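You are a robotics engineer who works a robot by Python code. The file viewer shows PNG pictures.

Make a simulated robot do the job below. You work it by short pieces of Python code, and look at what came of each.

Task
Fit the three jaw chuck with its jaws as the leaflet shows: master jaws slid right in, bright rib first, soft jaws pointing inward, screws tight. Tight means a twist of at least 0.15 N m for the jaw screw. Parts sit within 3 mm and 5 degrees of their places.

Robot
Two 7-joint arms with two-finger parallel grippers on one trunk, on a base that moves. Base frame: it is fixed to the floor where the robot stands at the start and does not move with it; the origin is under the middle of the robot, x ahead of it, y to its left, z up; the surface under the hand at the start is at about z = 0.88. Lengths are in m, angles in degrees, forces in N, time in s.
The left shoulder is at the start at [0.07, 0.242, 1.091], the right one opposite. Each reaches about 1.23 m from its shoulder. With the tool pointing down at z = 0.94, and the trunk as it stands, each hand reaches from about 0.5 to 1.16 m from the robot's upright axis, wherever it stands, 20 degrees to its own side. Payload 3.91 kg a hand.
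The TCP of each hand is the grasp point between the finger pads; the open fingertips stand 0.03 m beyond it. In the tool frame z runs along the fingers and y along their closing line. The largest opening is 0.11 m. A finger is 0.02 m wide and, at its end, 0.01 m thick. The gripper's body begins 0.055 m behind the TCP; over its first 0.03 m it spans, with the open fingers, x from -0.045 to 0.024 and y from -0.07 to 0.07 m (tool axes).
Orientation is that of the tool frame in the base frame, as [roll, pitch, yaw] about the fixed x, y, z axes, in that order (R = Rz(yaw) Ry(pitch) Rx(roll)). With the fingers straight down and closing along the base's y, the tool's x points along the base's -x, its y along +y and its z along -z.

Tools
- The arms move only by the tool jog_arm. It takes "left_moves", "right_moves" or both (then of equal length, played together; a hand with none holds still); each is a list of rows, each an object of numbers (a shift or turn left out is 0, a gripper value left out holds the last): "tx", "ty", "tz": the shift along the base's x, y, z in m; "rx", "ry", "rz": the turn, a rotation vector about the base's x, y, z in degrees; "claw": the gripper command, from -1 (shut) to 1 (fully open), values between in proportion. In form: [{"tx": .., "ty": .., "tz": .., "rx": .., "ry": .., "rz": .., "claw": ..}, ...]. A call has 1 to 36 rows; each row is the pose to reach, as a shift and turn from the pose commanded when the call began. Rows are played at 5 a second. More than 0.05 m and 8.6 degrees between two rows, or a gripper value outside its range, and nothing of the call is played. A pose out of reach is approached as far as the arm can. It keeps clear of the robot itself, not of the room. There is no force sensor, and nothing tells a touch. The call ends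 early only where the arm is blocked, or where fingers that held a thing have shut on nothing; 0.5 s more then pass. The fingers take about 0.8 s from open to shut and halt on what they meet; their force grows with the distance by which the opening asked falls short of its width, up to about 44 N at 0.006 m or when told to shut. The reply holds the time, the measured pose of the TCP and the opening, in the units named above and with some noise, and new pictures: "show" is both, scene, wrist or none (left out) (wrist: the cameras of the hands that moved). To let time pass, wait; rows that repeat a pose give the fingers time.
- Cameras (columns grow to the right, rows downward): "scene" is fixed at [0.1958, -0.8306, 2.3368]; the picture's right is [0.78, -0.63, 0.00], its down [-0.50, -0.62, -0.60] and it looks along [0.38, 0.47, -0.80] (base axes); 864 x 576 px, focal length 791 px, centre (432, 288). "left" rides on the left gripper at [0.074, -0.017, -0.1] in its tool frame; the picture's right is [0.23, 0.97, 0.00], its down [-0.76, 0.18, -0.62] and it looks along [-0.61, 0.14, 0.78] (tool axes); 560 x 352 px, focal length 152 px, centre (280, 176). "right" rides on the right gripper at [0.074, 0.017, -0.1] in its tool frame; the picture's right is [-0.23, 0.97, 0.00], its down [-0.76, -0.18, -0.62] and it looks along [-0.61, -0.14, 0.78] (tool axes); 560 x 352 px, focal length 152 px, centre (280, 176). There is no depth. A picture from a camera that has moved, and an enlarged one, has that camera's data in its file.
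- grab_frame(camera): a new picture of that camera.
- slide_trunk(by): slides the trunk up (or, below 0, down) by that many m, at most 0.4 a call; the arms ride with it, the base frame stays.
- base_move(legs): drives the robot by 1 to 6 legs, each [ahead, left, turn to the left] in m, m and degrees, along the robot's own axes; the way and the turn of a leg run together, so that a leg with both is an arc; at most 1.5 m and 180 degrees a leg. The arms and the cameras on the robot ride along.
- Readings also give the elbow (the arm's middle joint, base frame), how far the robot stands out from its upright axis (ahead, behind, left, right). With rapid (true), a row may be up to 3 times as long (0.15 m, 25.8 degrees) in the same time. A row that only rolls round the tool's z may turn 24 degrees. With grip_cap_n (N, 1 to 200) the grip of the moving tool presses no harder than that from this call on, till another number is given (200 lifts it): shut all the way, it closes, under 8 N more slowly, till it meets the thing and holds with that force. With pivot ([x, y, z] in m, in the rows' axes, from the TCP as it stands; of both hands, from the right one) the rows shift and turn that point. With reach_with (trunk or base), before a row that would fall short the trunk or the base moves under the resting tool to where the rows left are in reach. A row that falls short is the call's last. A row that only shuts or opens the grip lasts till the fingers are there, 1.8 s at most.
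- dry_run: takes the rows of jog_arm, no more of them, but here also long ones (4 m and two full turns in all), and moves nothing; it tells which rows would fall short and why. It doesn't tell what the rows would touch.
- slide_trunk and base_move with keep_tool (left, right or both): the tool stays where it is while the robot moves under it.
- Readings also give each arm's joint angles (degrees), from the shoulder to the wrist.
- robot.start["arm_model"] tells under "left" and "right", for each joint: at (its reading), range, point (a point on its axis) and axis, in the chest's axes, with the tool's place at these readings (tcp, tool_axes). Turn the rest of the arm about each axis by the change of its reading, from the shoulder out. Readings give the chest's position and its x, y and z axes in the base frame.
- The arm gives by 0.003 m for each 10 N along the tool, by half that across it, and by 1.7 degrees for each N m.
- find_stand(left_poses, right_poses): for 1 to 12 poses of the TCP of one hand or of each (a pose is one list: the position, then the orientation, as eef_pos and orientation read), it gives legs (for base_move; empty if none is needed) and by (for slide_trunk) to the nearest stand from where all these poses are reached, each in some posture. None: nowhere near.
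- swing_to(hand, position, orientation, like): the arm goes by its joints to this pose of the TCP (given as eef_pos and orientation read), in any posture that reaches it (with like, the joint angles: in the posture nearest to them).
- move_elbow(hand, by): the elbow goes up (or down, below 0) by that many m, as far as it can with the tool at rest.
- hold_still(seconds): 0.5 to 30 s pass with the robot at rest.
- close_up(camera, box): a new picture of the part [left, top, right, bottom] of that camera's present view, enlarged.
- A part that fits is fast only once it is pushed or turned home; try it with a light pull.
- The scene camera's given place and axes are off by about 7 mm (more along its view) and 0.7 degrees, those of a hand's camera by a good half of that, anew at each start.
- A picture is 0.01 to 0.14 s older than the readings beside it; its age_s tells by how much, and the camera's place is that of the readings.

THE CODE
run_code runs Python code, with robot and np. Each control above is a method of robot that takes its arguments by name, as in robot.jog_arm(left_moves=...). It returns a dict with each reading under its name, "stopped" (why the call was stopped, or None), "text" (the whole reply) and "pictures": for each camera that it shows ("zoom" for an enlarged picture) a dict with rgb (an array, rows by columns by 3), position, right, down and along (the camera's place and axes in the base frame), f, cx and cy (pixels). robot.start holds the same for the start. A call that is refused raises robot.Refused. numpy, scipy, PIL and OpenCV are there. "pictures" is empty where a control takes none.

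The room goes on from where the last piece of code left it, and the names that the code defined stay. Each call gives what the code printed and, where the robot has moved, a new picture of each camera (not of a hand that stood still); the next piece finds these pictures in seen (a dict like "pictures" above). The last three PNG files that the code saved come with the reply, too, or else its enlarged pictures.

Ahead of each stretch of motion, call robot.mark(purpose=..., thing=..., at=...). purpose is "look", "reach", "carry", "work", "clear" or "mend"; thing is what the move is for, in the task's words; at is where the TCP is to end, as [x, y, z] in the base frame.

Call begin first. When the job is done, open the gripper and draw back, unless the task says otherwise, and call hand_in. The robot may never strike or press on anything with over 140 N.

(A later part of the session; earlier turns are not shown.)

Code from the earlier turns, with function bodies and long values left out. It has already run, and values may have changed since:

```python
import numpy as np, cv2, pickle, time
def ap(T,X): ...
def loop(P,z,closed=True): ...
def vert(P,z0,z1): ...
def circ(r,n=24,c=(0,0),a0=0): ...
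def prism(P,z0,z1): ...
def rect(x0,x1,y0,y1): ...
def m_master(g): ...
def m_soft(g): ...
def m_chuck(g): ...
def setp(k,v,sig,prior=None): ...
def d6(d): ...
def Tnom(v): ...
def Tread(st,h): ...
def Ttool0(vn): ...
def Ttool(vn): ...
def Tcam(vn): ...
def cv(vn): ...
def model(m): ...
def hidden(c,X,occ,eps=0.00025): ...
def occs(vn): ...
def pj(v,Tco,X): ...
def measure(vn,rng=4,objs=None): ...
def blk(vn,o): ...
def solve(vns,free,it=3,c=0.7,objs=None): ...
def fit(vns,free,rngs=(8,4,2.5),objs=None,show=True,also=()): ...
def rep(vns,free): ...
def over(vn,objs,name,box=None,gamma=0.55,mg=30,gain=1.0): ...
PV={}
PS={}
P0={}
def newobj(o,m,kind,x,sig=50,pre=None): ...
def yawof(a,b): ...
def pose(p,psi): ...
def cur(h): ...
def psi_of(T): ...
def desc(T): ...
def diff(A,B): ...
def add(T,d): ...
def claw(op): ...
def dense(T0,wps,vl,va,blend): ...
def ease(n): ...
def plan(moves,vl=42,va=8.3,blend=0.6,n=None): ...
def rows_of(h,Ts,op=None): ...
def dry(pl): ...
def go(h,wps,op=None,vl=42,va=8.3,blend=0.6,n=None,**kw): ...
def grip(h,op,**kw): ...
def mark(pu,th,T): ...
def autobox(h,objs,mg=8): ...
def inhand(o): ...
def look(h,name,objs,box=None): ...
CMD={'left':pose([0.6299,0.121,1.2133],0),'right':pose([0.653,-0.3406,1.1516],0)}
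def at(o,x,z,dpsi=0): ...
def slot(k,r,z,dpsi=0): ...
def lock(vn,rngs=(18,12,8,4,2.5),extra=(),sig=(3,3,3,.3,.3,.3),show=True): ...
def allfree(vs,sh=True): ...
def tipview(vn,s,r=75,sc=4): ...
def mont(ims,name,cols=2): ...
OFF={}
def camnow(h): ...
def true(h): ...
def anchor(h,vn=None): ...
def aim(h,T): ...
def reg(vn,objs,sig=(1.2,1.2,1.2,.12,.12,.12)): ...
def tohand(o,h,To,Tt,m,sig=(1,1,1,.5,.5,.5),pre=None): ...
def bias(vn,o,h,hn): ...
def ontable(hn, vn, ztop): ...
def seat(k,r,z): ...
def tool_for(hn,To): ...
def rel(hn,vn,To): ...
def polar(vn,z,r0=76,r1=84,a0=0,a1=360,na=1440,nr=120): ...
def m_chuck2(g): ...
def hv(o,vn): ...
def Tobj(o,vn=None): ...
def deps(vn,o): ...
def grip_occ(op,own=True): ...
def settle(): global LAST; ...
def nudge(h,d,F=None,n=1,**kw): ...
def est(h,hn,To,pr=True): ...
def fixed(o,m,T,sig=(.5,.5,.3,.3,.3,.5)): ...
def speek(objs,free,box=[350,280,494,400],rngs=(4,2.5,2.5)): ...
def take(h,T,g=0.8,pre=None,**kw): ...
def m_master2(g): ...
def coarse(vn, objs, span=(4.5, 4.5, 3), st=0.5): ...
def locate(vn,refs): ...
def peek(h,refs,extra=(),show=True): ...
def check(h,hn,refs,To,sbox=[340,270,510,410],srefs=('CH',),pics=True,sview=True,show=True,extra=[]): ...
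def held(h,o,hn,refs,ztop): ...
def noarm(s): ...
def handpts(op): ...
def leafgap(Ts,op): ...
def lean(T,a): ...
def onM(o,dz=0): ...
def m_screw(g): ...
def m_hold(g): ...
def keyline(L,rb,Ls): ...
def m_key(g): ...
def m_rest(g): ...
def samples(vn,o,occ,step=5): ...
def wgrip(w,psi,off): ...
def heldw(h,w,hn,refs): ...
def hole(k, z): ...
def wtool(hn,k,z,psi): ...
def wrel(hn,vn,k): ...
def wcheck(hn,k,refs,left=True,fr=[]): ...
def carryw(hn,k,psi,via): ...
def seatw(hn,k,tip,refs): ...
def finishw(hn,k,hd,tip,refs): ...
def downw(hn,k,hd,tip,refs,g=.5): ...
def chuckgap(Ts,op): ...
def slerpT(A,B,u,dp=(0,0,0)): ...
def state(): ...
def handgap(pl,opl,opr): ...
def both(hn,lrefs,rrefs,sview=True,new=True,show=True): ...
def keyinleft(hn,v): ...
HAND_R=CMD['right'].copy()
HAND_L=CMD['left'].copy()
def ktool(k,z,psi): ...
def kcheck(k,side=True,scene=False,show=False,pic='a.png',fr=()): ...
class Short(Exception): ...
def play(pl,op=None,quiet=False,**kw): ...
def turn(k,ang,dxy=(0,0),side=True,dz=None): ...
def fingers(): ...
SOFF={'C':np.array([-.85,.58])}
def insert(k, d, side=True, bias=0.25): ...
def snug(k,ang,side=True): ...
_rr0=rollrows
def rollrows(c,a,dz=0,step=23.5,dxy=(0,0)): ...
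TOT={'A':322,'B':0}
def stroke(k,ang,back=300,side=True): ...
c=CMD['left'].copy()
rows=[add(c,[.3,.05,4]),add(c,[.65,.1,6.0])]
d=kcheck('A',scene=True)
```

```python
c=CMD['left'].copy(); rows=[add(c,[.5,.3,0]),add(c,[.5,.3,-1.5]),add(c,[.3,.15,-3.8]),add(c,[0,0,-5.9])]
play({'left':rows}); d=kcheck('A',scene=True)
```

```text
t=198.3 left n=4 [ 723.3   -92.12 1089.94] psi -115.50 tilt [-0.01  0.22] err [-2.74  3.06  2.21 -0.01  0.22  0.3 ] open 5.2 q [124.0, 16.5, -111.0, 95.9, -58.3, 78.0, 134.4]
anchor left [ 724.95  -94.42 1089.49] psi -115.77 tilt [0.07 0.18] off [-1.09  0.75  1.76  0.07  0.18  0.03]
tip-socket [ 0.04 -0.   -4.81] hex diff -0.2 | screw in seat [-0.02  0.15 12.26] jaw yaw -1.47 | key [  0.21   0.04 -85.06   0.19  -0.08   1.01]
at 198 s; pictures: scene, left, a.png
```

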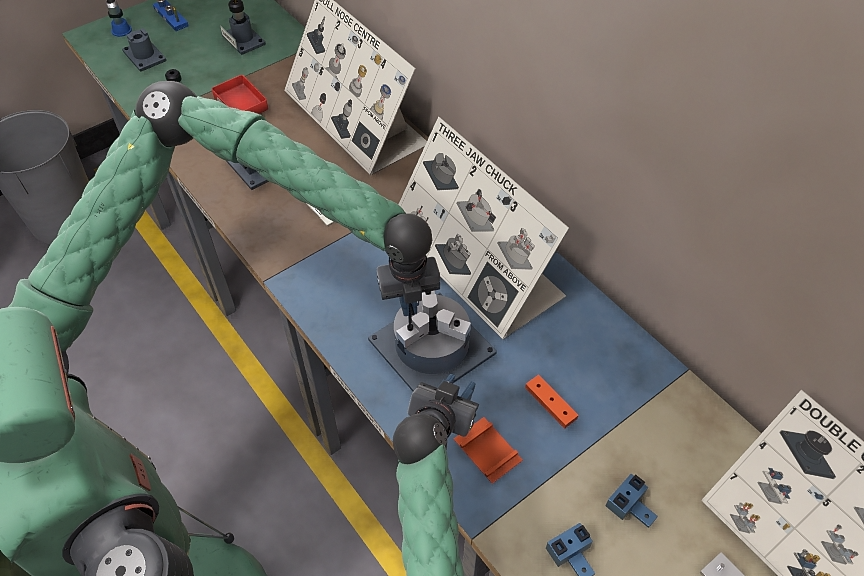

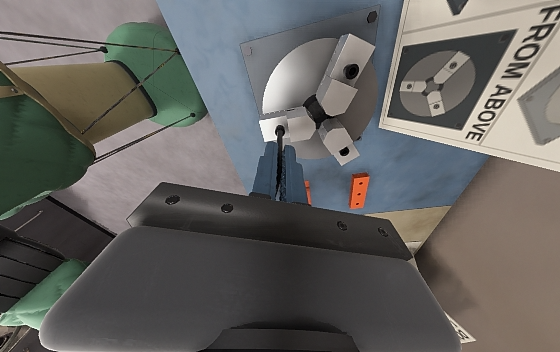

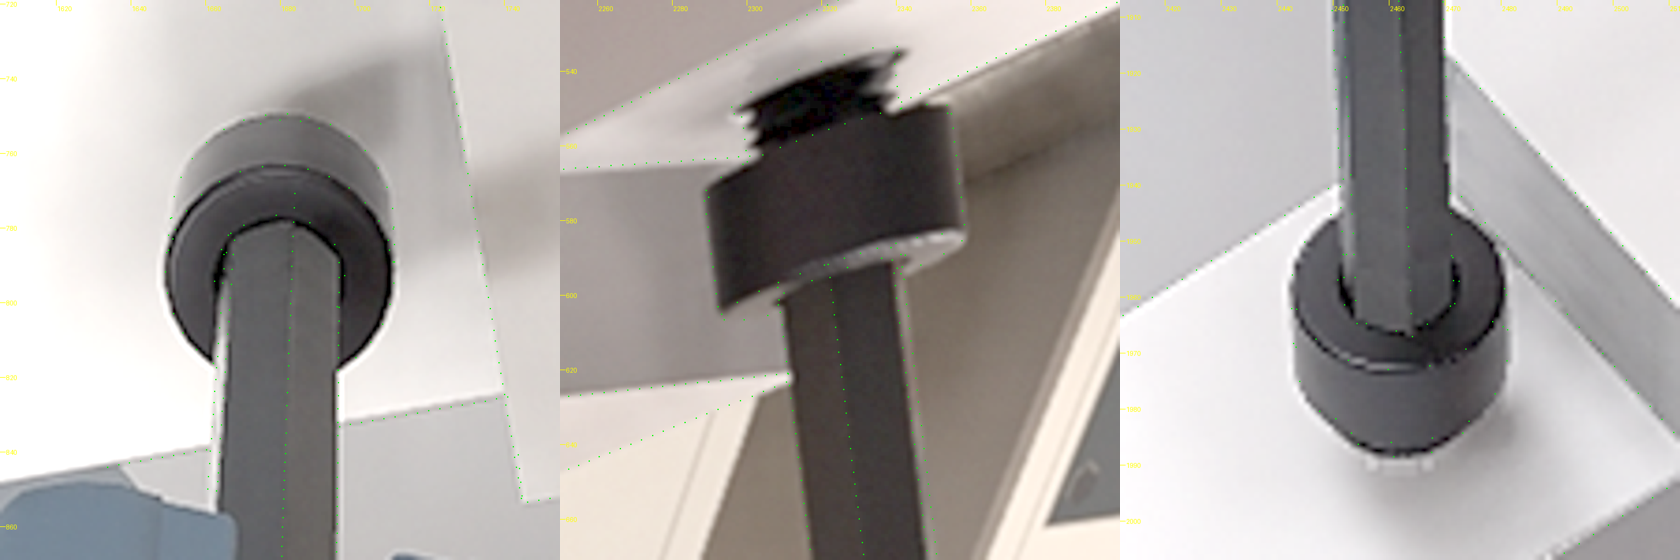

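```python
SOFF['A']=np.array([-1.0,.8])
def insert(k,d,side=True,bias=0.1):
    c=CMD['left'].copy(); tipcmd=(c@inhand('hK'))[:2,3]*1000; sock=Tobj('W'+k)[:2,3]*1000
    now=sock+d[:2]-tipcmd; off=.8*TOFF[k]+.2*now; e=sock-off-tipcmd
    inw=seat('ACB'.index(k),55,33.6)[:2,0]*bias
    print('tip off now',np.round(now,2),'insert shift',np.round(e,2)); assert np.hypot(*e)<1.2
    zs=[-max(d[2]-.6,.2),-(d[2]+.8),-(d[2]+3),-(d[2]+5.2)]
    play({'left':[add(c,[e[0]+b*inw[0],e[1]+b*inw[1],z]) for z,b in zip(zs,(0,0,0,1))]})
    d=kcheck(k,side=side,scene=True); assert d[2]<-4, 'not in'
    return d
# tip offsets seen so far at A (hand offset plus tilt): 
for o in ([-.64,.93,.01,-.06],[-.64,1.74,.11,.06],[.03,1.32,.09,.31],[-.74,.16,-.01,.1],[-2.11,.8,-.03,-.03],[-1.62,.25,.1,.31]):
    print(np.round([o[0]-85*np.radians(o[3]),o[1]+85*np.radians(o[2])],2))
TOFF={'A':np.array([-1.2,.9])}
d=stroke('A',303); d=insert('A',d)
```

```text
[-0.55  0.94]
[-0.73  1.9 ]
[-0.43  1.45]
[-0.89  0.15]
[-2.07  0.76]
[-2.08  0.4 ]
t=204.9 left n=31 [ 724.38  -93.02 1094.72] psi -115.54 tilt [-0.03  0.33] err [-1.67  2.14  0.98 -0.03  0.33  0.26] open 5.2 q [124.1, 16.6, -110.8, 95.7, -58.0, 78.3, 134.2]
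anchor left [ 725.21  -94.25 1094.61] psi -115.79 tilt [-0.01  0.26] off [-0.84  0.92  0.87 -0.01  0.26  0.01]
tip-socket [0.04 0.05 1.38] hex diff -0.4 | screw in seat [ 0.1   0.12 11.17] jaw yaw -1.46 | key [  0.26   0.03 -85.08   0.18  -0.06   0.93]
tip off now [-1.23  0.91] insert shift [-0.06 -0.05]
t=206.0 left n=4 [ 723.44  -92.87 1088.56] psi -115.85 tilt [-0.13  0.14] err [-2.65  2.35  1.4  -0.13  0.14 -0.05] open 5.2 q [123.9, 16.7, -111.0, 96.2, -58.5, 77.8, 134.4]
anchor left [ 724.84  -94.13 1088.46] psi -115.95 tilt [-0.09  0.08] off [-1.25  1.08  1.3  -0.09  0.08 -0.15]
tip-socket [-0.02  0.01 -4.76] hex diff -0.6 | screw in seat [ 0.1   0.2  11.17] jaw yaw -1.42 | key [  0.2    0.05 -85.07   0.18  -0.07   0.82]
at 206 s; pictures: scene, a.png
```

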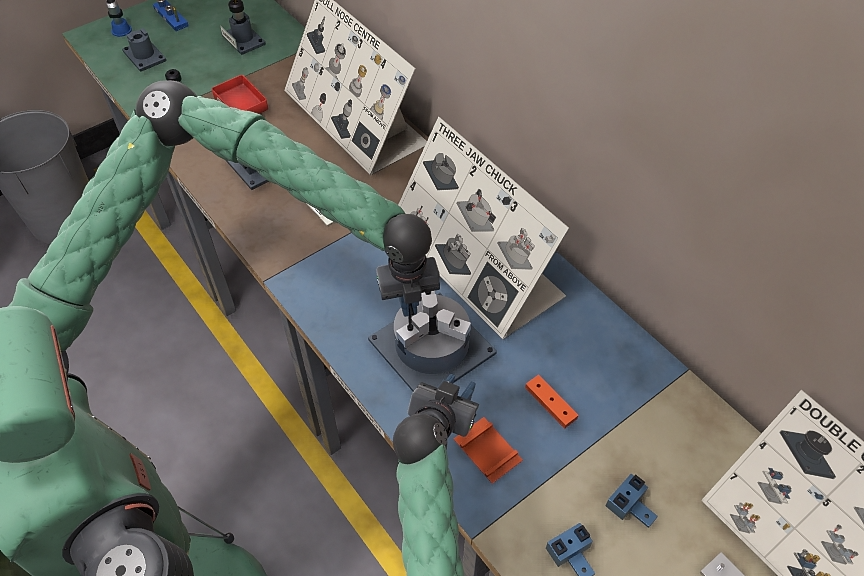

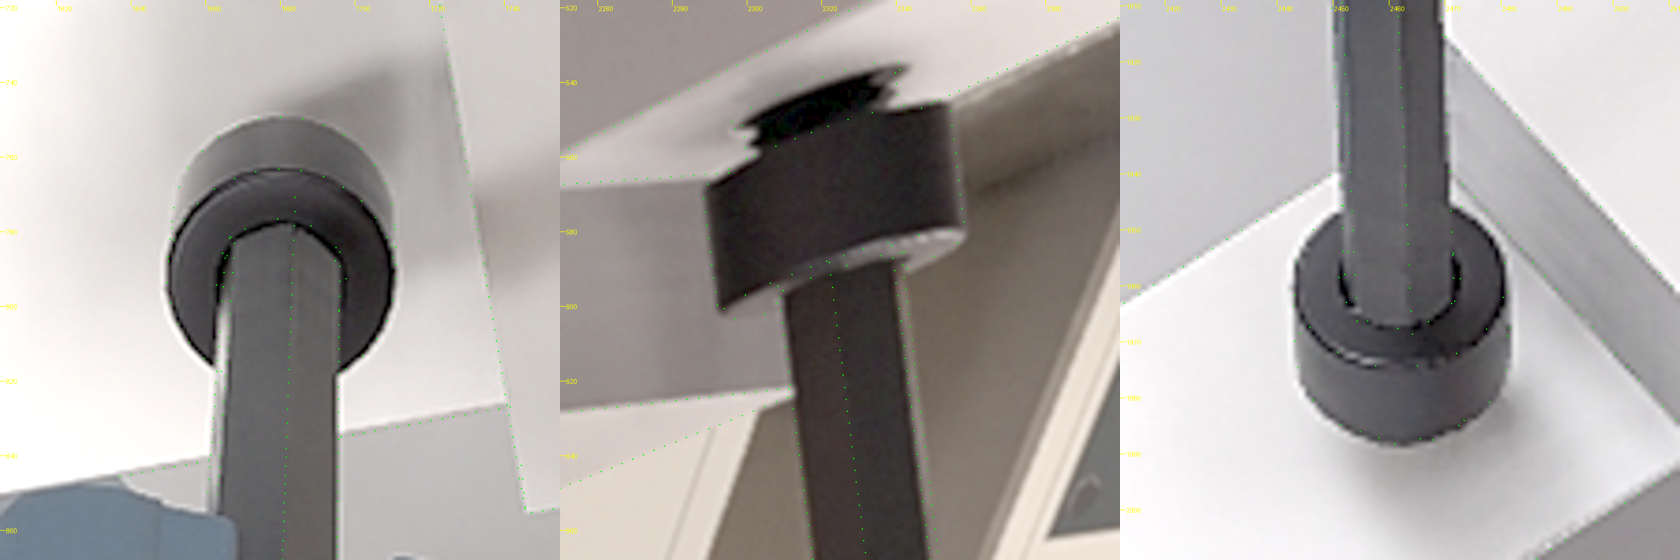

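```python
for i in range(2):
    d=stroke('A',303); d=insert('A',d)
print(TOT)
```

```text
t=212.6 left n=31 [ 724.8   -94.02 1094.91] psi -115.60 tilt [0.14 0.32] err [-1.3   1.19  1.8   0.14  0.32  0.2 ] open 5.2 q [124.6, 16.2, -111.5, 95.7, -57.6, 77.9, 133.9]
anchor left [ 725.34  -94.86 1094.28] psi -115.84 tilt [0.22 0.18] off [-0.75  0.34  1.18  0.22  0.18 -0.04]
tip-socket [ 0.32 -0.28  2.09] hex diff -0.4 | screw in seat [ 0.07  0.2  10.12] jaw yaw -1.39 | key [  0.24   0.02 -85.09   0.19  -0.06   0.91]
tip off now [-1.02  0.67] insert shift [-0.18  0.1 ]
t=213.8 left n=4 [ 723.54  -93.78 1088.22] psi -115.27 tilt [0.13 0.  ] err [-2.48  1.34  2.4   0.13  0.    0.53] open 5.2 q [124.4, 16.2, -111.9, 96.1, -58.2, 77.2, 134.6]
anchor left [ 724.71  -94.76 1087.43] psi -115.50 tilt [ 0.16 -0.08] off [-1.31  0.35  1.62  0.16 -0.08  0.3 ]
tip-socket [ 0.03 -0.17 -4.81] hex diff -0.2 | screw in seat [ 0.09  0.15 10.17] jaw yaw -1.41 | key [  0.21  -0.02 -85.1    0.17  -0.06   0.84]
t=220.4 left n=31 [ 724.68  -93.21 1093.1 ] psi -115.36 tilt [-0.1   0.23] err [-1.35  1.9   1.33 -0.1   0.23  0.44] open 5.2 q [124.9, 16.3, -112.0, 95.9, -57.2, 77.3, 133.9]
anchor left [ 725.12  -94.06 1092.52] psi -115.60 tilt [-0.04  0.19] off [-0.91  1.05  0.75 -0.04  0.19  0.2 ]
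tip-socket [0.1  0.3  1.39] hex diff -0.3 | screw in seat [0.09 0.09 9.06] jaw yaw -1.33 | key [  0.18   0.03 -85.09   0.18  -0.07   0.86]
tip off now [-1.19  0.99] insert shift [-0.09 -0.23]
t=221.4 left n=4 [ 724.28  -92.65 1086.46] psi -115.55 tilt [0.05 0.26] err [-1.76  2.68  1.28  0.05  0.26  0.25] open 5.2 q [125.0, 16.1, -112.8, 96.1, -57.1, 76.5, 133.7]
anchor left [ 725.04  -94.57 1086.34] psi -115.77 tilt [0.06 0.19] off [-1.    0.77  1.16  0.06  0.19  0.03]
tip-socket [-0.01 -0.1  -4.81] hex diff -0.4 | screw in seat [0.11 0.1  9.1 ] jaw yaw -1.3 | key [  0.21   0.03 -85.08   0.2   -0.07   0.87]
{'A': 1523, 'B': 0}
at 221 s; pictures: scene, a.png
```

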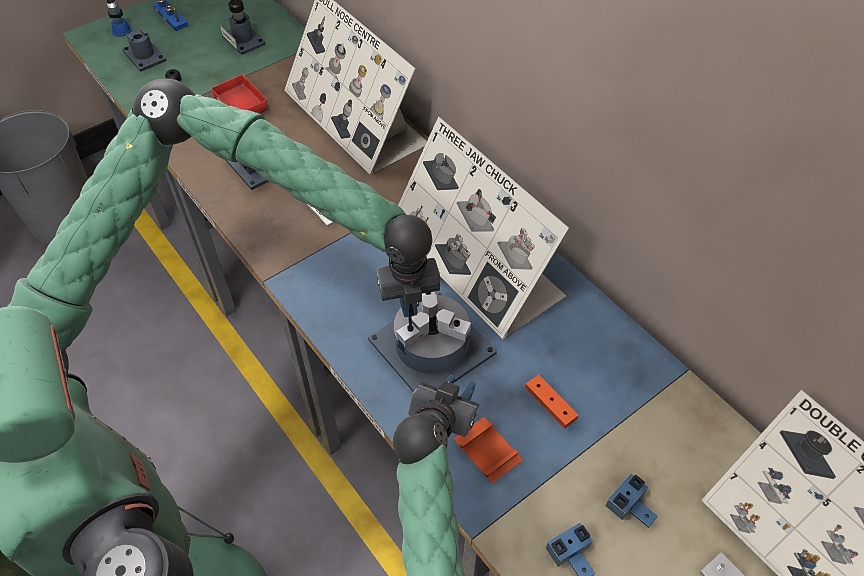

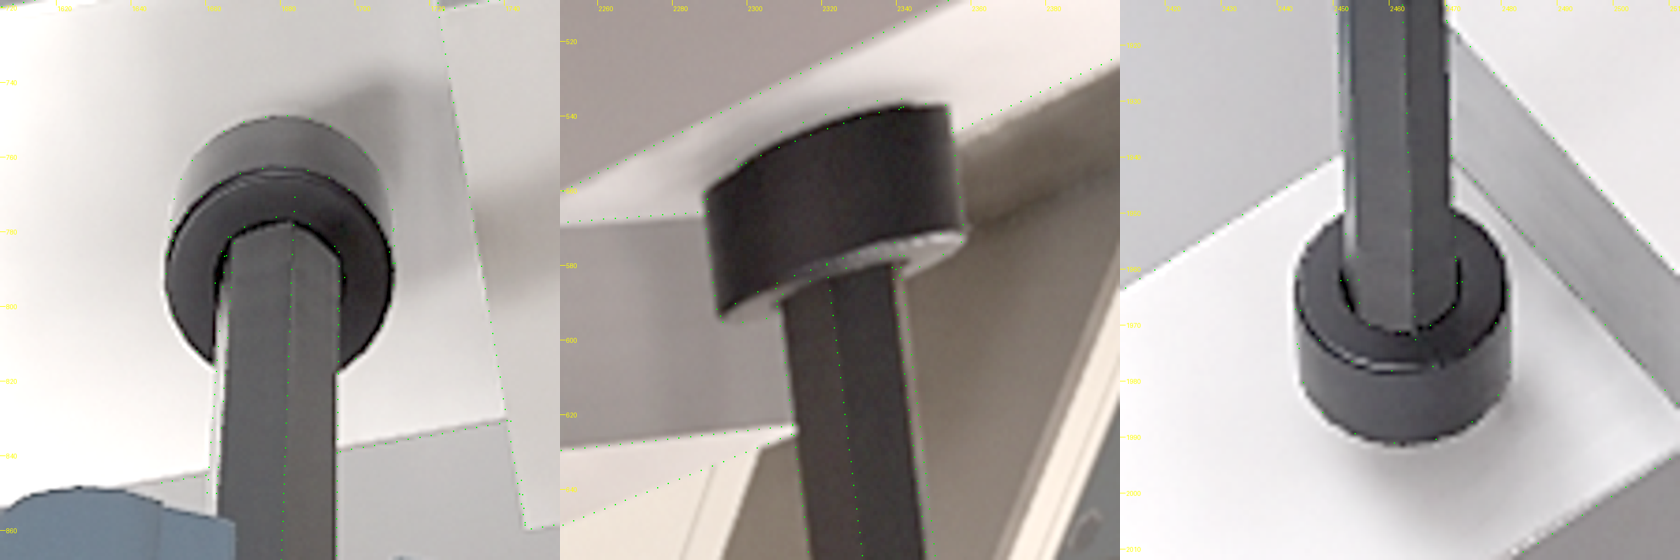

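```python
P0['hK']=PV['hK'].copy(); PS['hK']=np.array([.3,.3,.15,.25,.25,5.]); KY0=PV['hK'][5]
d=turn('A',262); tot=262
for a in (16,10,7,6,5,4):
    o,lag=snug('A',a); tot+=a; print('>>',tot,o,round(lag,2),round(PV['hK'][5]-KY0,2))
    if lag>.55 or PV['hK'][5]-KY0>1.2 or o>5.35: break
```

```text
t=224.4 left n=13 [ 723.83  -92.92 1086.05] psi -17.53 tilt [-0.04 -0.15] err [-1.94  2.58  1.79 -0.04 -0.15  0.27] open 5.2 q [102.9, 19.4, -84.7, 96.4, -77.3, 97.7, -119.0]
anchor left [ 724.11  -94.68 1085.57] psi -17.73 tilt [ 0.05 -0.15] off [-1.65  0.82  1.3   0.05 -0.15  0.07]
tip-socket [ 0.02  0.05 -4.84] hex diff -0.8 | screw in seat [-0.07 -0.05  8.33] jaw yaw -1.46 | key [  0.22  -0.   -85.1    0.06   0.07   0.46]
t=225.3 left n=3 [ 724.94  -92.75 1085.49] psi -33.16 tilt [-0.04  0.27] err [-0.83  2.75  1.22 -0.03  0.27  0.64] open 5.2 q [102.4, 19.3, -84.2, 96.1, -77.4, 98.1, -135.0]
anchor left [ 724.94  -94.38 1085.63] psi -33.39 tilt [-0.05  0.26] off [-0.83  1.11  1.36 -0.05  0.26  0.41]
tip-socket [ 0.01  0.03 -4.86] hex diff -0.4 | screw in seat [-0.02 -0.05  8.34] jaw yaw -1.52 | key [  0.16  -0.18 -85.17  -0.05   0.06   0.57]
>> 278 5.2 0.41 -0.29
t=226.2 left n=3 [ 724.65  -93.92 1085.42] psi -43.24 tilt [-0.25  0.21] err [-1.12  1.58  1.15 -0.25  0.21  0.56] open 5.2 q [101.8, 19.3, -83.4, 96.1, -77.8, 98.6, -144.8]
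anchor left [ 724.97  -94.41 1085.59] psi -43.34 tilt [-0.18  0.25] off [-0.79  1.09  1.32 -0.18  0.25  0.46]
tip-socket [-0.02  0.05 -4.84] hex diff 0.3 | screw in seat [ 0.03 -0.06  8.31] jaw yaw -1.54 | key [  0.01  -0.01 -85.14   0.07   0.26   1.21]
>> 288 5.2 0.46 0.34
t=227.0 left n=3 [ 724.21  -93.82 1085.85] psi -50.08 tilt [-0.34  0.17] err [-1.55  1.68  1.58 -0.33  0.17  0.72] open 5.6 q [101.4, 19.3, -82.8, 96.3, -78.2, 99.0, -151.4]
anchor left [ 724.71  -94.54 1085.65] psi -50.22 tilt [-0.28  0.15] off [-1.06  0.96  1.38 -0.28  0.15  0.58]
tip-socket [-0.01 -0.02 -4.87] hex diff 1.3 | screw in seat [ 0.04 -0.08  8.38] jaw yaw -1.56 | key [ -0.05   0.22 -85.15   0.25   0.22   2.02]
>> 295 5.6 0.58 1.15
at 227 s; pictures: scene, left, a.png
```

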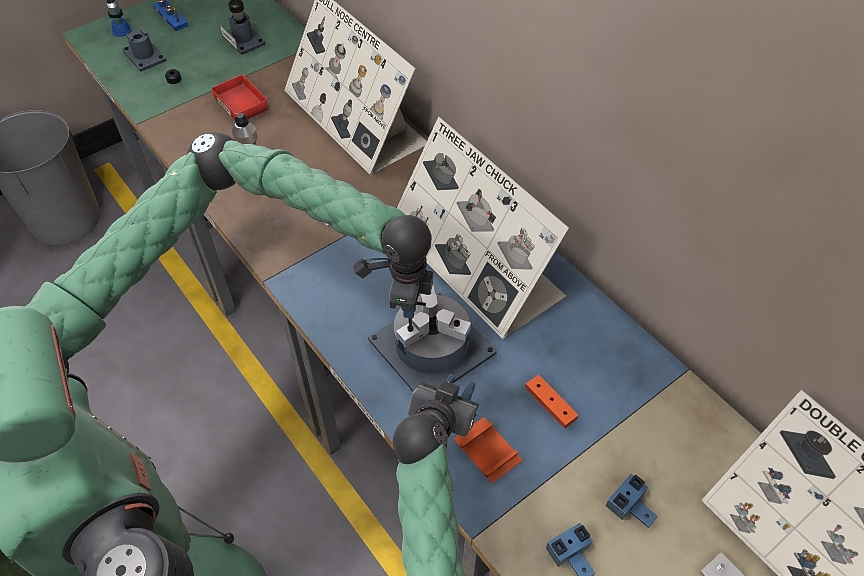

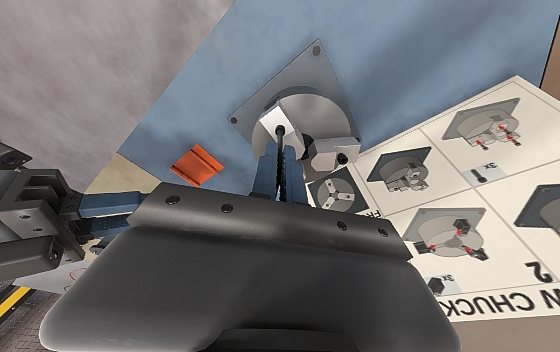

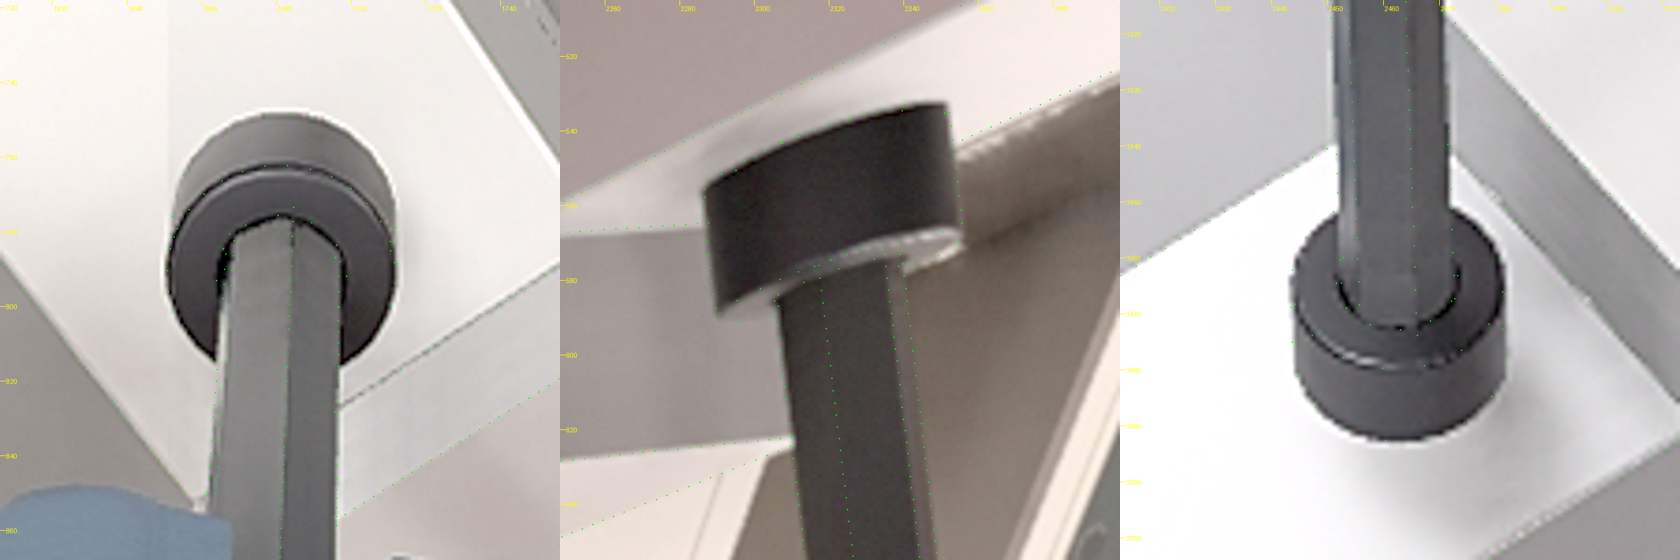

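```python
print(snug('A',5))
```

```text
t=227.7 left n=3 [ 724.15  -94.21 1085.87] psi -54.59 tilt [-0.32  0.24] err [-1.61  1.28  1.6  -0.32  0.25  1.21] open 5.6 q [101.1, 19.2, -82.5, 96.3, -78.4, 99.3, -155.8]
anchor left [ 724.63  -94.81 1085.64] psi -54.74 tilt [-0.23  0.19] off [-1.14  0.69  1.37 -0.23  0.2   1.06]
tip-socket [-0.03  0.   -4.85] hex diff 2.5 | screw in seat [ 0.03 -0.22  8.38] jaw yaw -1.52 | key [ -0.07   0.36 -85.12   0.41   0.17   2.78]
(5.6, np.float64(1.057553171169901))
at 228 s; pictures: scene, left, a.png
```

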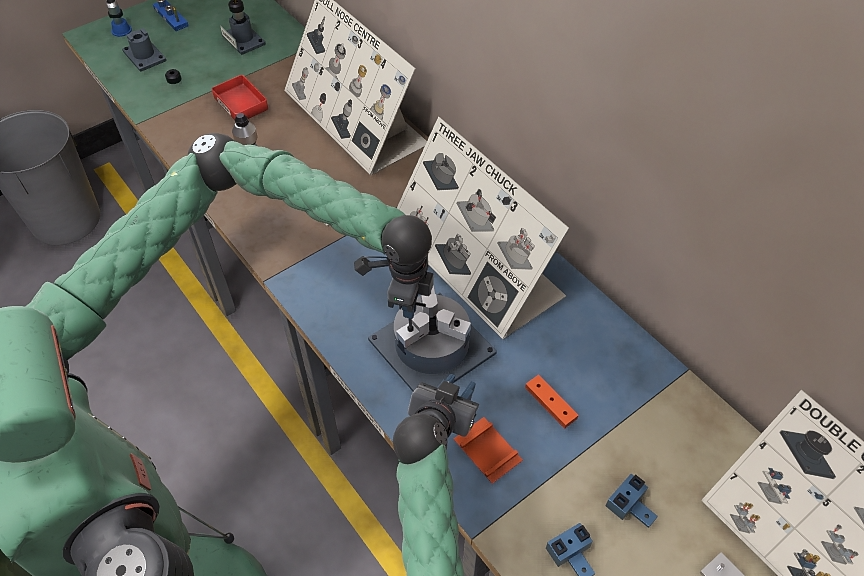

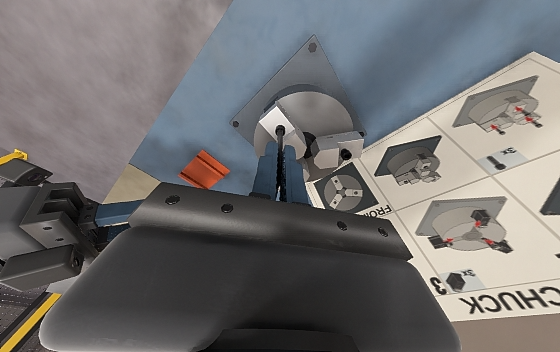

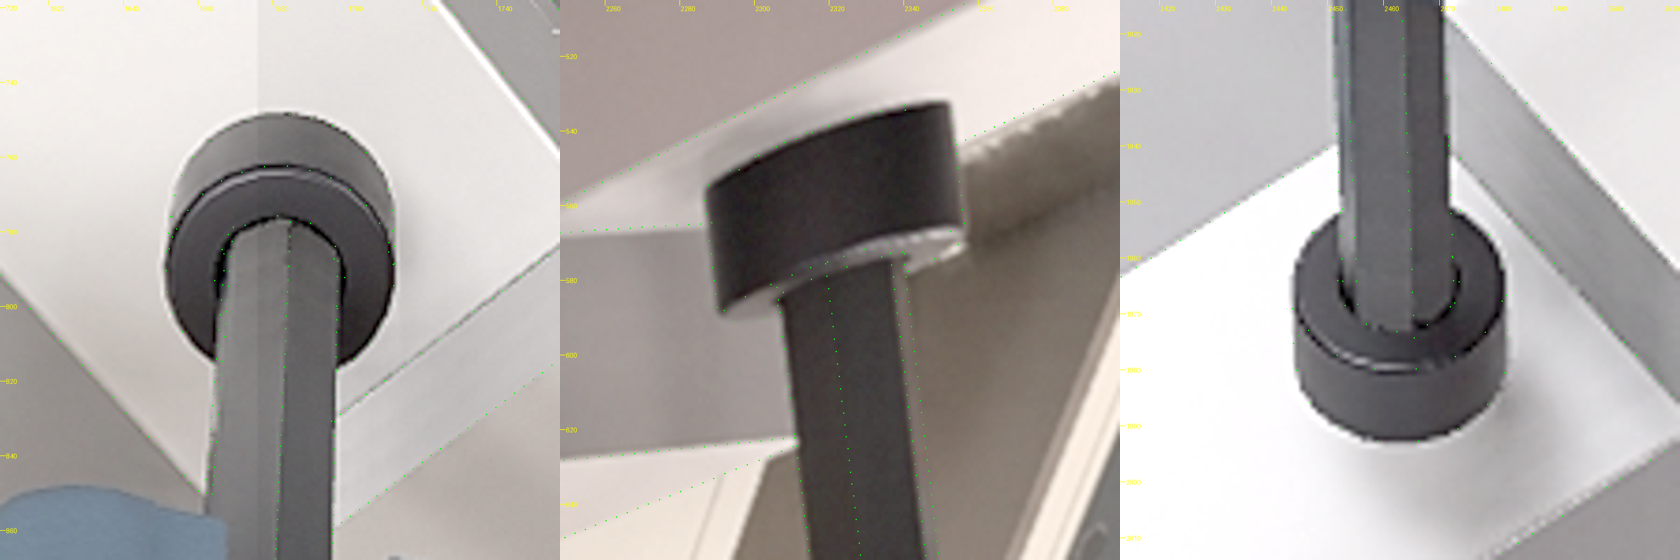

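```python
print(desc(HAND_L),desc(HAND_R))
e=CMD['left'].copy(); psi0=-55.8
Tb=pose([0,0,0],237.5); Tb[:3,3]=Tobj('WB')[:3,3]+[.0011,-.0007,.0851+.007-.0012]
rows=[add(e,[0,0,1.0,0,0,5]),add(e,[0,0,8,0,0,6.3]),add(e,[0,0,16,0,0,8])]
A=237.5-psi0-8; w=np.array([.35,.75]+[1]*11+[.7,.3,.05]); ua=np.cumsum(w)/w.sum(); N=len(w)
D=(Tb[:3,3]-e[:3,3])*1000
for i in range(N):
    t=min(1,(i+1)/(N-1)); s=t*t*(3-2*t); z=[22,25][i] if i<2 else (25 if i<N-3 else 25+(D[2]-25)*[.25,.7,1][i-(N-3)])
    rows.append(add(e,[D[0]*s,D[1]*s,z,0,0,8+A*ua[i]]))
print(np.round(diff(rows[-1],Tb),2), A*w.max()/w.sum())
t=robot.dry_run(left_moves=rows_of('left',rows,None))['text']; print(t); assert 'every row' in t
mark('carry','hex key',Tb); r=play({'left':rows},rapid=True); print(r["left joints allow a turn about the tool's z of"])
d=kcheck('B',scene=True)
```

```text
[ 751.26 -254.72 1077.6 ] psi 117.96 tilt [-13.87  27.16] [ 709.82 -275.66 1046.74] psi 28.29 tilt [ 28.02 -52.37]
[0. 0. 0. 0. 0. 0.] 21.695817490494296
every row is in reach
t=231.8 left n=19 [ 806.93  -46.56 1102.64] psi -122.25 tilt [0.14 0.13] err [-1.93  2.37  0.45  0.14  0.13  0.25] open 5.4 q [122.1, 17.6, -112.5, 86.4, -58.8, 81.5, 118.2]
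[290.0, -70.0]
anchor left [ 807.52  -48.   1102.44] psi -122.38 tilt [0.2  0.12] off [-1.34  0.93  0.25  0.2   0.12  0.12]
tip-socket [-0.27  0.35  6.  ] hex diff 0.1 | screw in seat [-0.3  -0.35 14.25] jaw yaw -121.2 | key [ -0.04   0.2  -85.2    0.24   0.18   1.31]
at 232 s; pictures: scene, left, a.png
```

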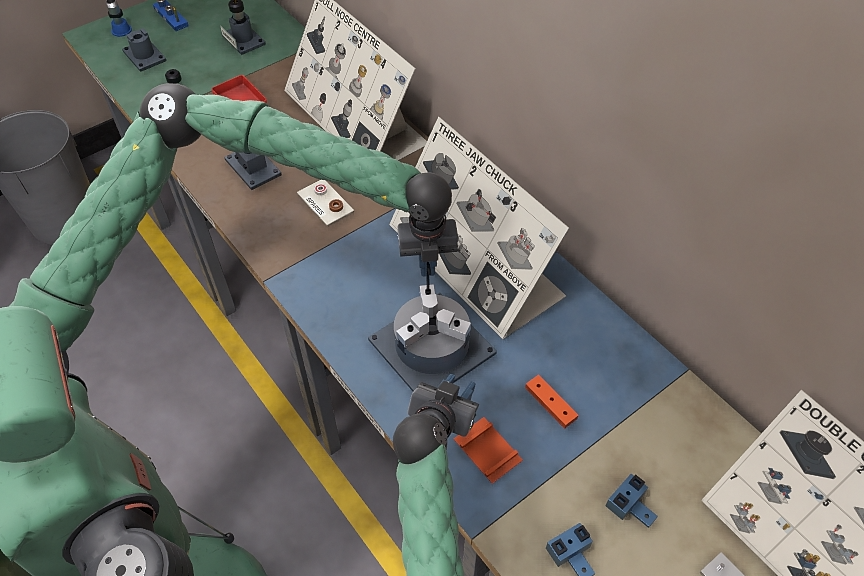

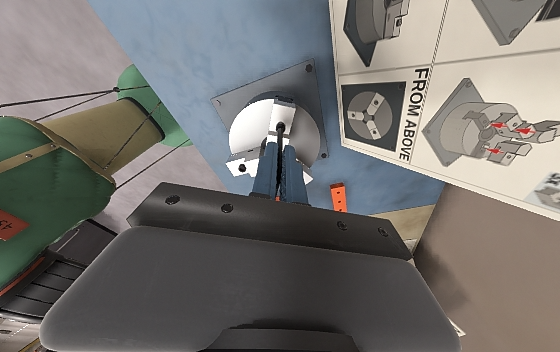

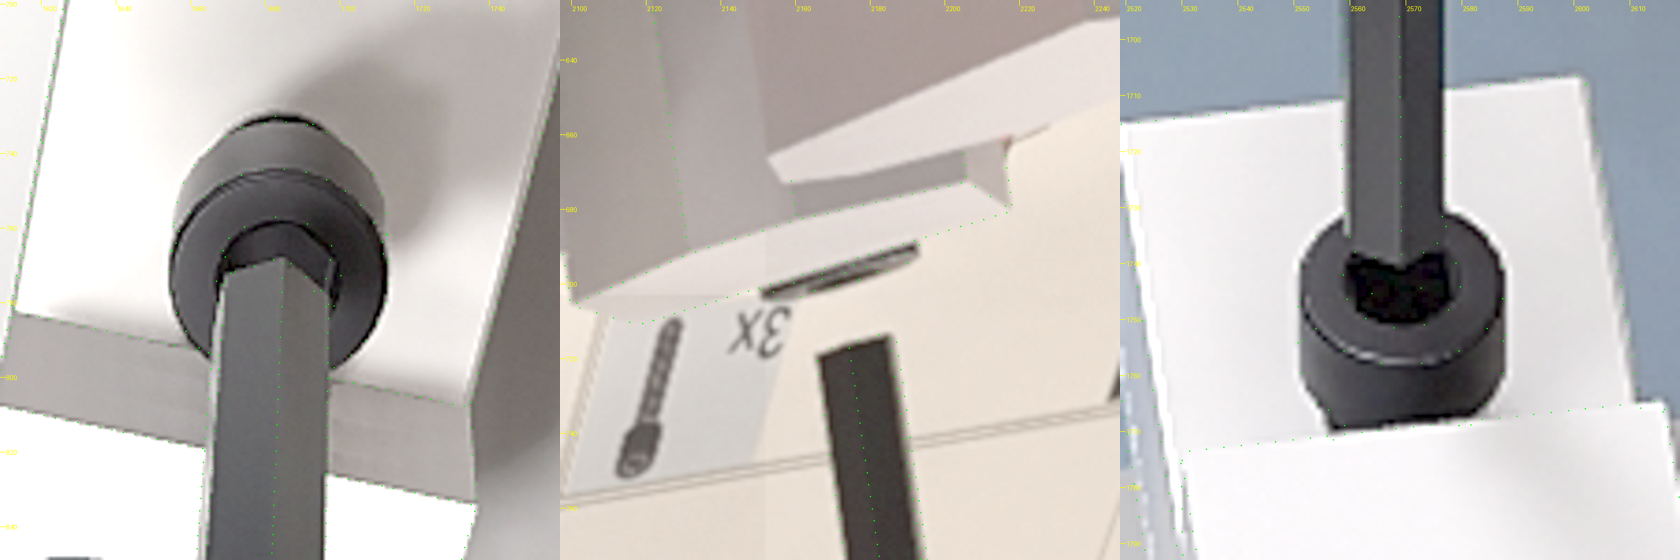

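```python
def tipoff(k,d): return Tobj('W'+k)[:2,3]*1000+d[:2]-(CMD['left']@inhand('hK'))[:2,3]*1000
o1=tipoff('B',d); K1=PV['hK'].copy()
c=CMD['left'].copy(); dz=-(d[2]-1.0)
mark('work','jaw screw',add(c,[0,0,-11]))
play({'left':[add(c,[.2*u,-.25*u,dz*u]) for u in (.6,1)]})
d=kcheck('B',scene=True); o2=tipoff('B',d); print(o1,o2)
P0['hK']=(K1+PV['hK'])/2; PS['hK']=np.array([.12,.1,.1,.1,.1,.5])
TOFF['B']=(o1+o2+np.array([-1.25,.85]))/3
d=insert('B',d,bias=.3)
```

```text
t=232.8 left n=2 [ 807.09  -45.83 1097.67] psi -122.28 tilt [0.16 0.09] err [-1.97  3.35  0.48  0.16  0.09  0.22] open 5.4 q [121.9, 17.6, -112.6, 86.6, -59.1, 81.2, 118.2]
anchor left [ 808.04  -47.69 1097.56] psi -122.48 tilt [0.21 0.11] off [-1.02  1.49  0.36  0.21  0.11  0.02]
tip-socket [0.28 0.67 1.19] hex diff -0.1 | screw in seat [-0.28 -0.37 14.25] jaw yaw -121.2 | key [ -0.03   0.2  -85.14   0.22   0.23   1.21]
[-1.5237  1.2303] [-1.1818  1.8008]
tip off now [-1.18  1.8 ] insert shift [-0.17 -0.27]
t=234.0 left n=4 [ 807.48  -48.21 1092.37] psi -122.26 tilt [0.47 0.29] err [-1.25  1.49  1.56  0.47  0.29  0.24] open 5.4 q [121.6, 17.4, -112.8, 86.5, -59.2, 81.1, 118.3]
anchor left [ 808.49  -49.26 1091.92] psi -122.46 tilt [0.42 0.26] off [-0.24  0.44  1.12  0.42  0.26  0.04]
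tip-socket [ 0.03 -0.27 -4.59] hex diff 0.0 | screw in seat [-0.26  0.17 14.35] jaw yaw -121.23 | key [ -0.03   0.17 -85.19   0.21   0.21   1.27]
at 234 s; pictures: scene, left, a.png
```

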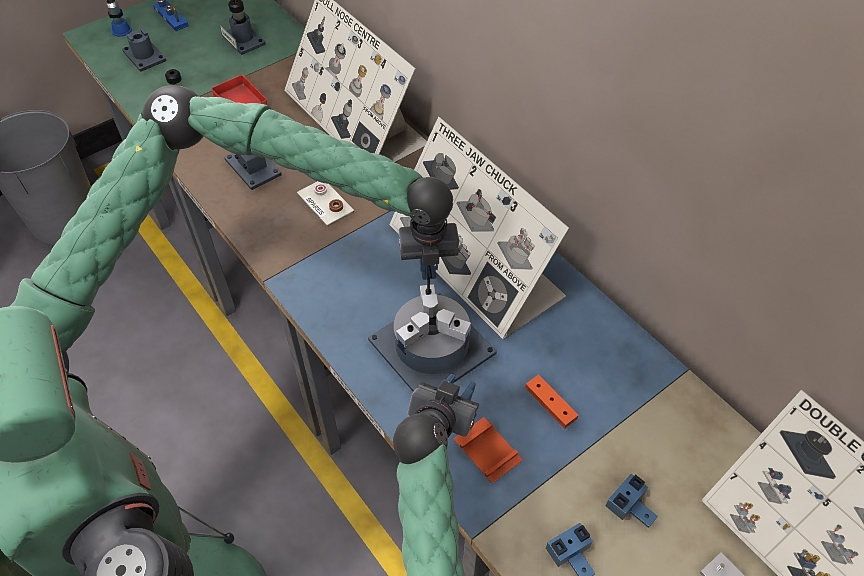

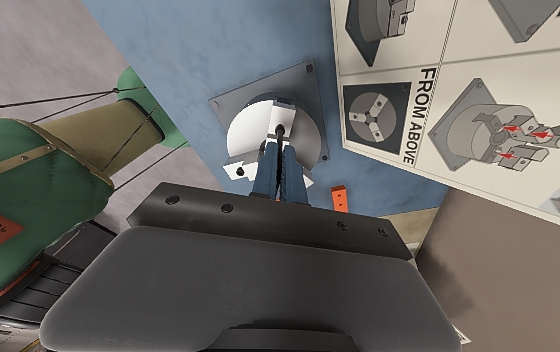

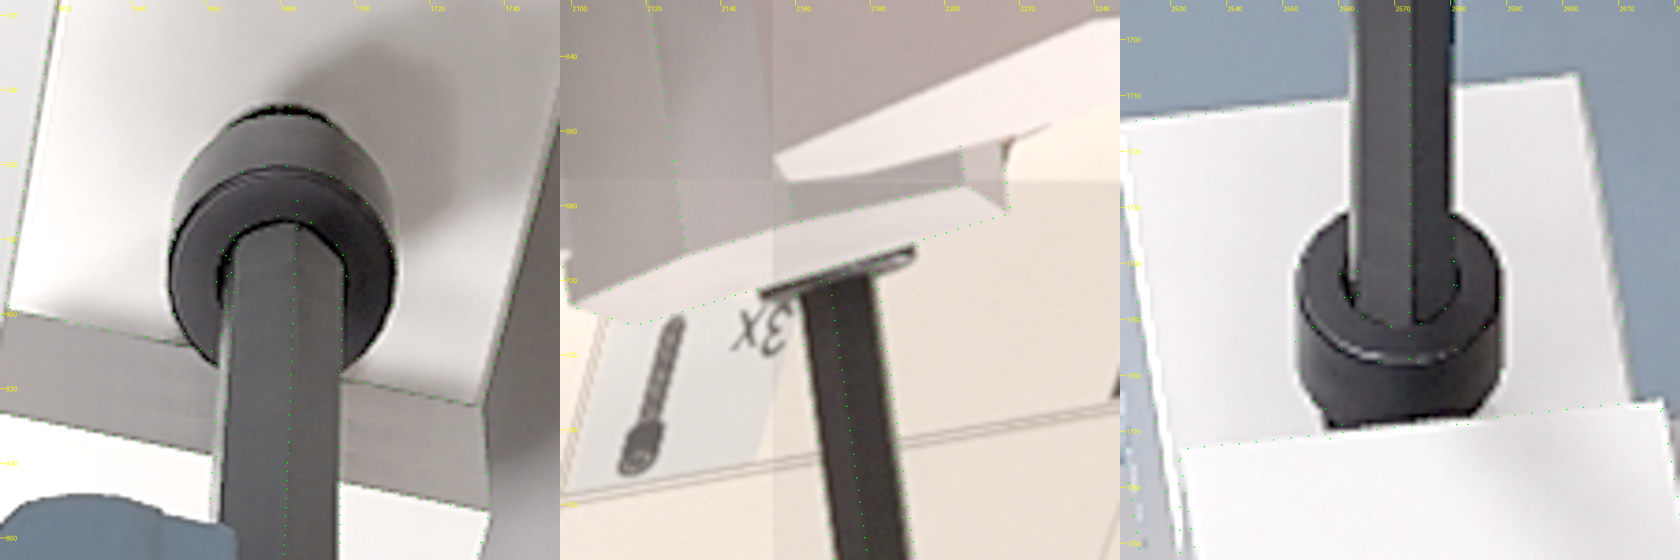

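```python
c=CMD['left'].copy()
assert 'every row' in robot.dry_run(left_moves=rows_of('left',rollrows(c,-292,-1),None))['text']
TOFF['B']=np.array([-1.1,1.1])
d=stroke('B',283); d=insert('B',d,bias=.3)
```

```text
t=240.6 left n=31 [ 808.56  -49.03 1097.99] psi -102.11 tilt [0.09 0.38] err [-0.15  0.73  1.16  0.09  0.38  0.39] open 5.4 q [124.0, 16.5, -115.8, 86.3, -56.1, 79.3, 136.9]
anchor left [ 808.63  -49.62 1097.38] psi -102.29 tilt [0.15 0.35] off [-0.09  0.14  0.56  0.15  0.35  0.21]
tip-socket [ 0.4  -0.93  1.72] hex diff -0.1 | screw in seat [-0.07 -0.16 13.44] jaw yaw -122.02 | key [ -0.06   0.14 -85.24   0.18   0.24   0.94]
tip off now [-0.61  0.36] insert shift [-0.01  0.34]
t=241.7 left n=4 [ 806.18  -47.26 1096.16] psi -102.16 tilt [0.06 0.2 ] err [-2.37  2.41  6.26  0.06  0.2   0.34] open 5.4 q [123.9, 16.6, -115.8, 86.6, -56.4, 79.0, 137.0]
anchor left [ 806.87  -49.15 1095.75] psi -102.36 tilt [0.11 0.12] off [-1.69  0.52  5.85  0.11  0.12  0.14]
tip-socket [-1.01 -0.54  0.1 ] hex diff -0.2 | screw in seat [-0.08 -0.15 13.41] jaw yaw -122.01 | key [ -0.05   0.16 -85.26   0.22   0.21   1.  ]
Traceback (most recent call last):
  File "code121", line 4, in <module>
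    d=stroke('B',283); d=insert('B',d,bias=.3)
                         ~~~~~~^^^^^^^^^^^^^^^
  File "code115", line 9, in insert
    d=kcheck(k,side=side,scene=True); assert d[2]<-4, 'not in'
                                             ^^^^^^^
AssertionError: not in
at 242 s; pictures: scene, left, a.png
```

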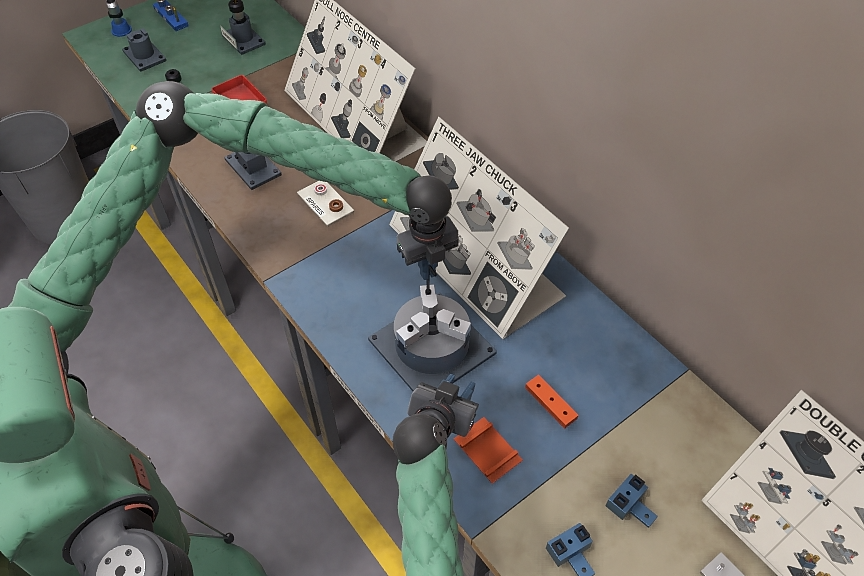

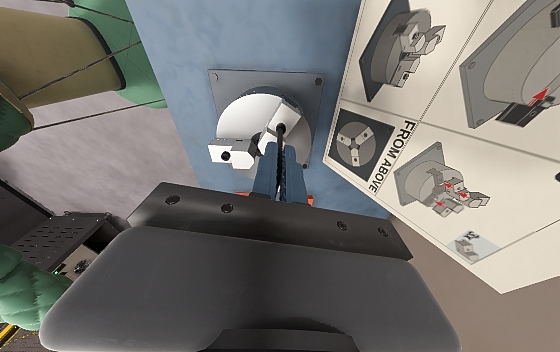

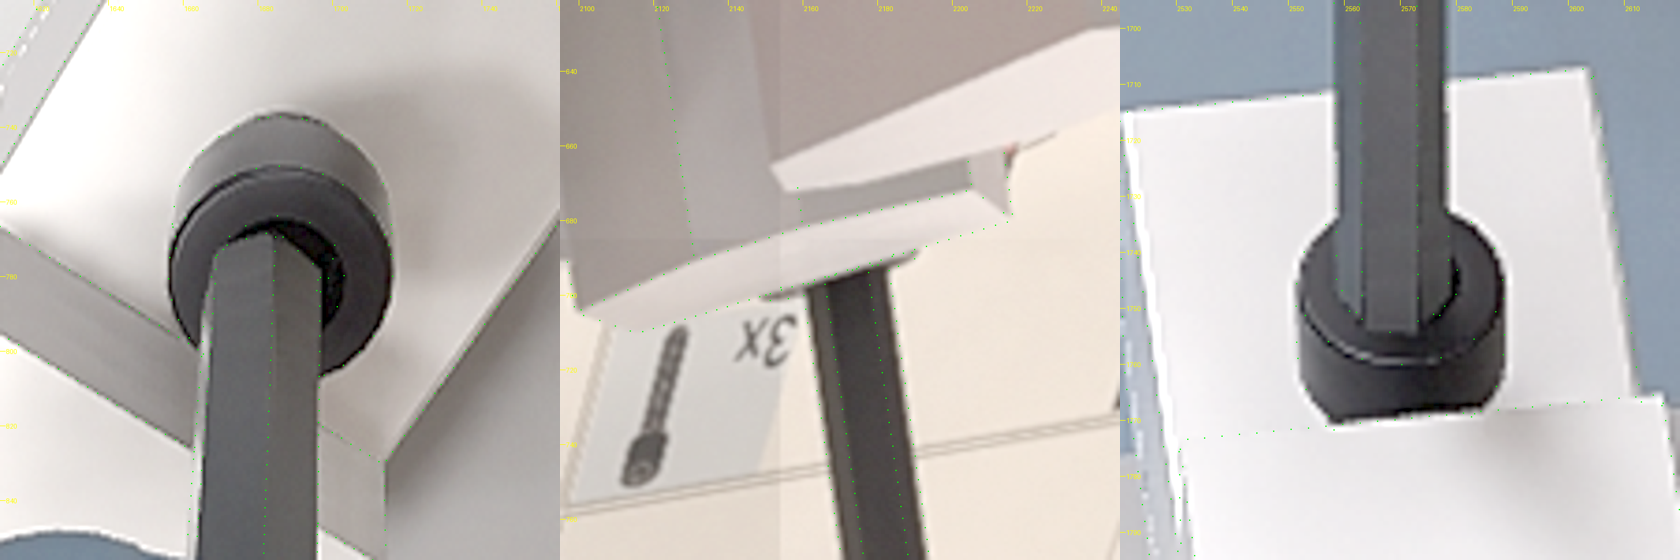

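```python
def rim(k,d):
    c=CMD['left'].copy(); x,y=-d[:2]
    rows=[add(c,[.45*x,.45*y,3.5]),add(c,[.8*x,.8*y,4.8]),add(c,[.85*x,.85*y,4]),add(c,[.7*x,.7*y,2.2]),add(c,[.35*x,.35*y,0])]
    mark('mend','jaw screw',rows[-1]); play({'left':rows}); return kcheck(k,scene=True)
d=rim('B',d)
```

```text
t=243.1 left n=5 [ 807.46  -46.58 1091.47] psi -102.20 tilt [0.27 0.37] err [-0.95  2.77  1.57  0.27  0.37  0.3 ] open 5.4 q [123.7, 16.5, -115.9, 86.6, -56.6, 78.9, 137.1]
anchor left [ 808.16  -49.02 1090.98] psi -102.37 tilt [0.3  0.25] off [-0.25  0.33  1.07  0.3   0.25  0.13]
tip-socket [ 0.1  -0.1  -4.69] hex diff -0.2 | screw in seat [-0.05 -0.13 13.44] jaw yaw -122.03 | key [ -0.06   0.17 -85.25   0.23   0.2    0.96]
at 243 s; pictures: scene, left, a.png
```

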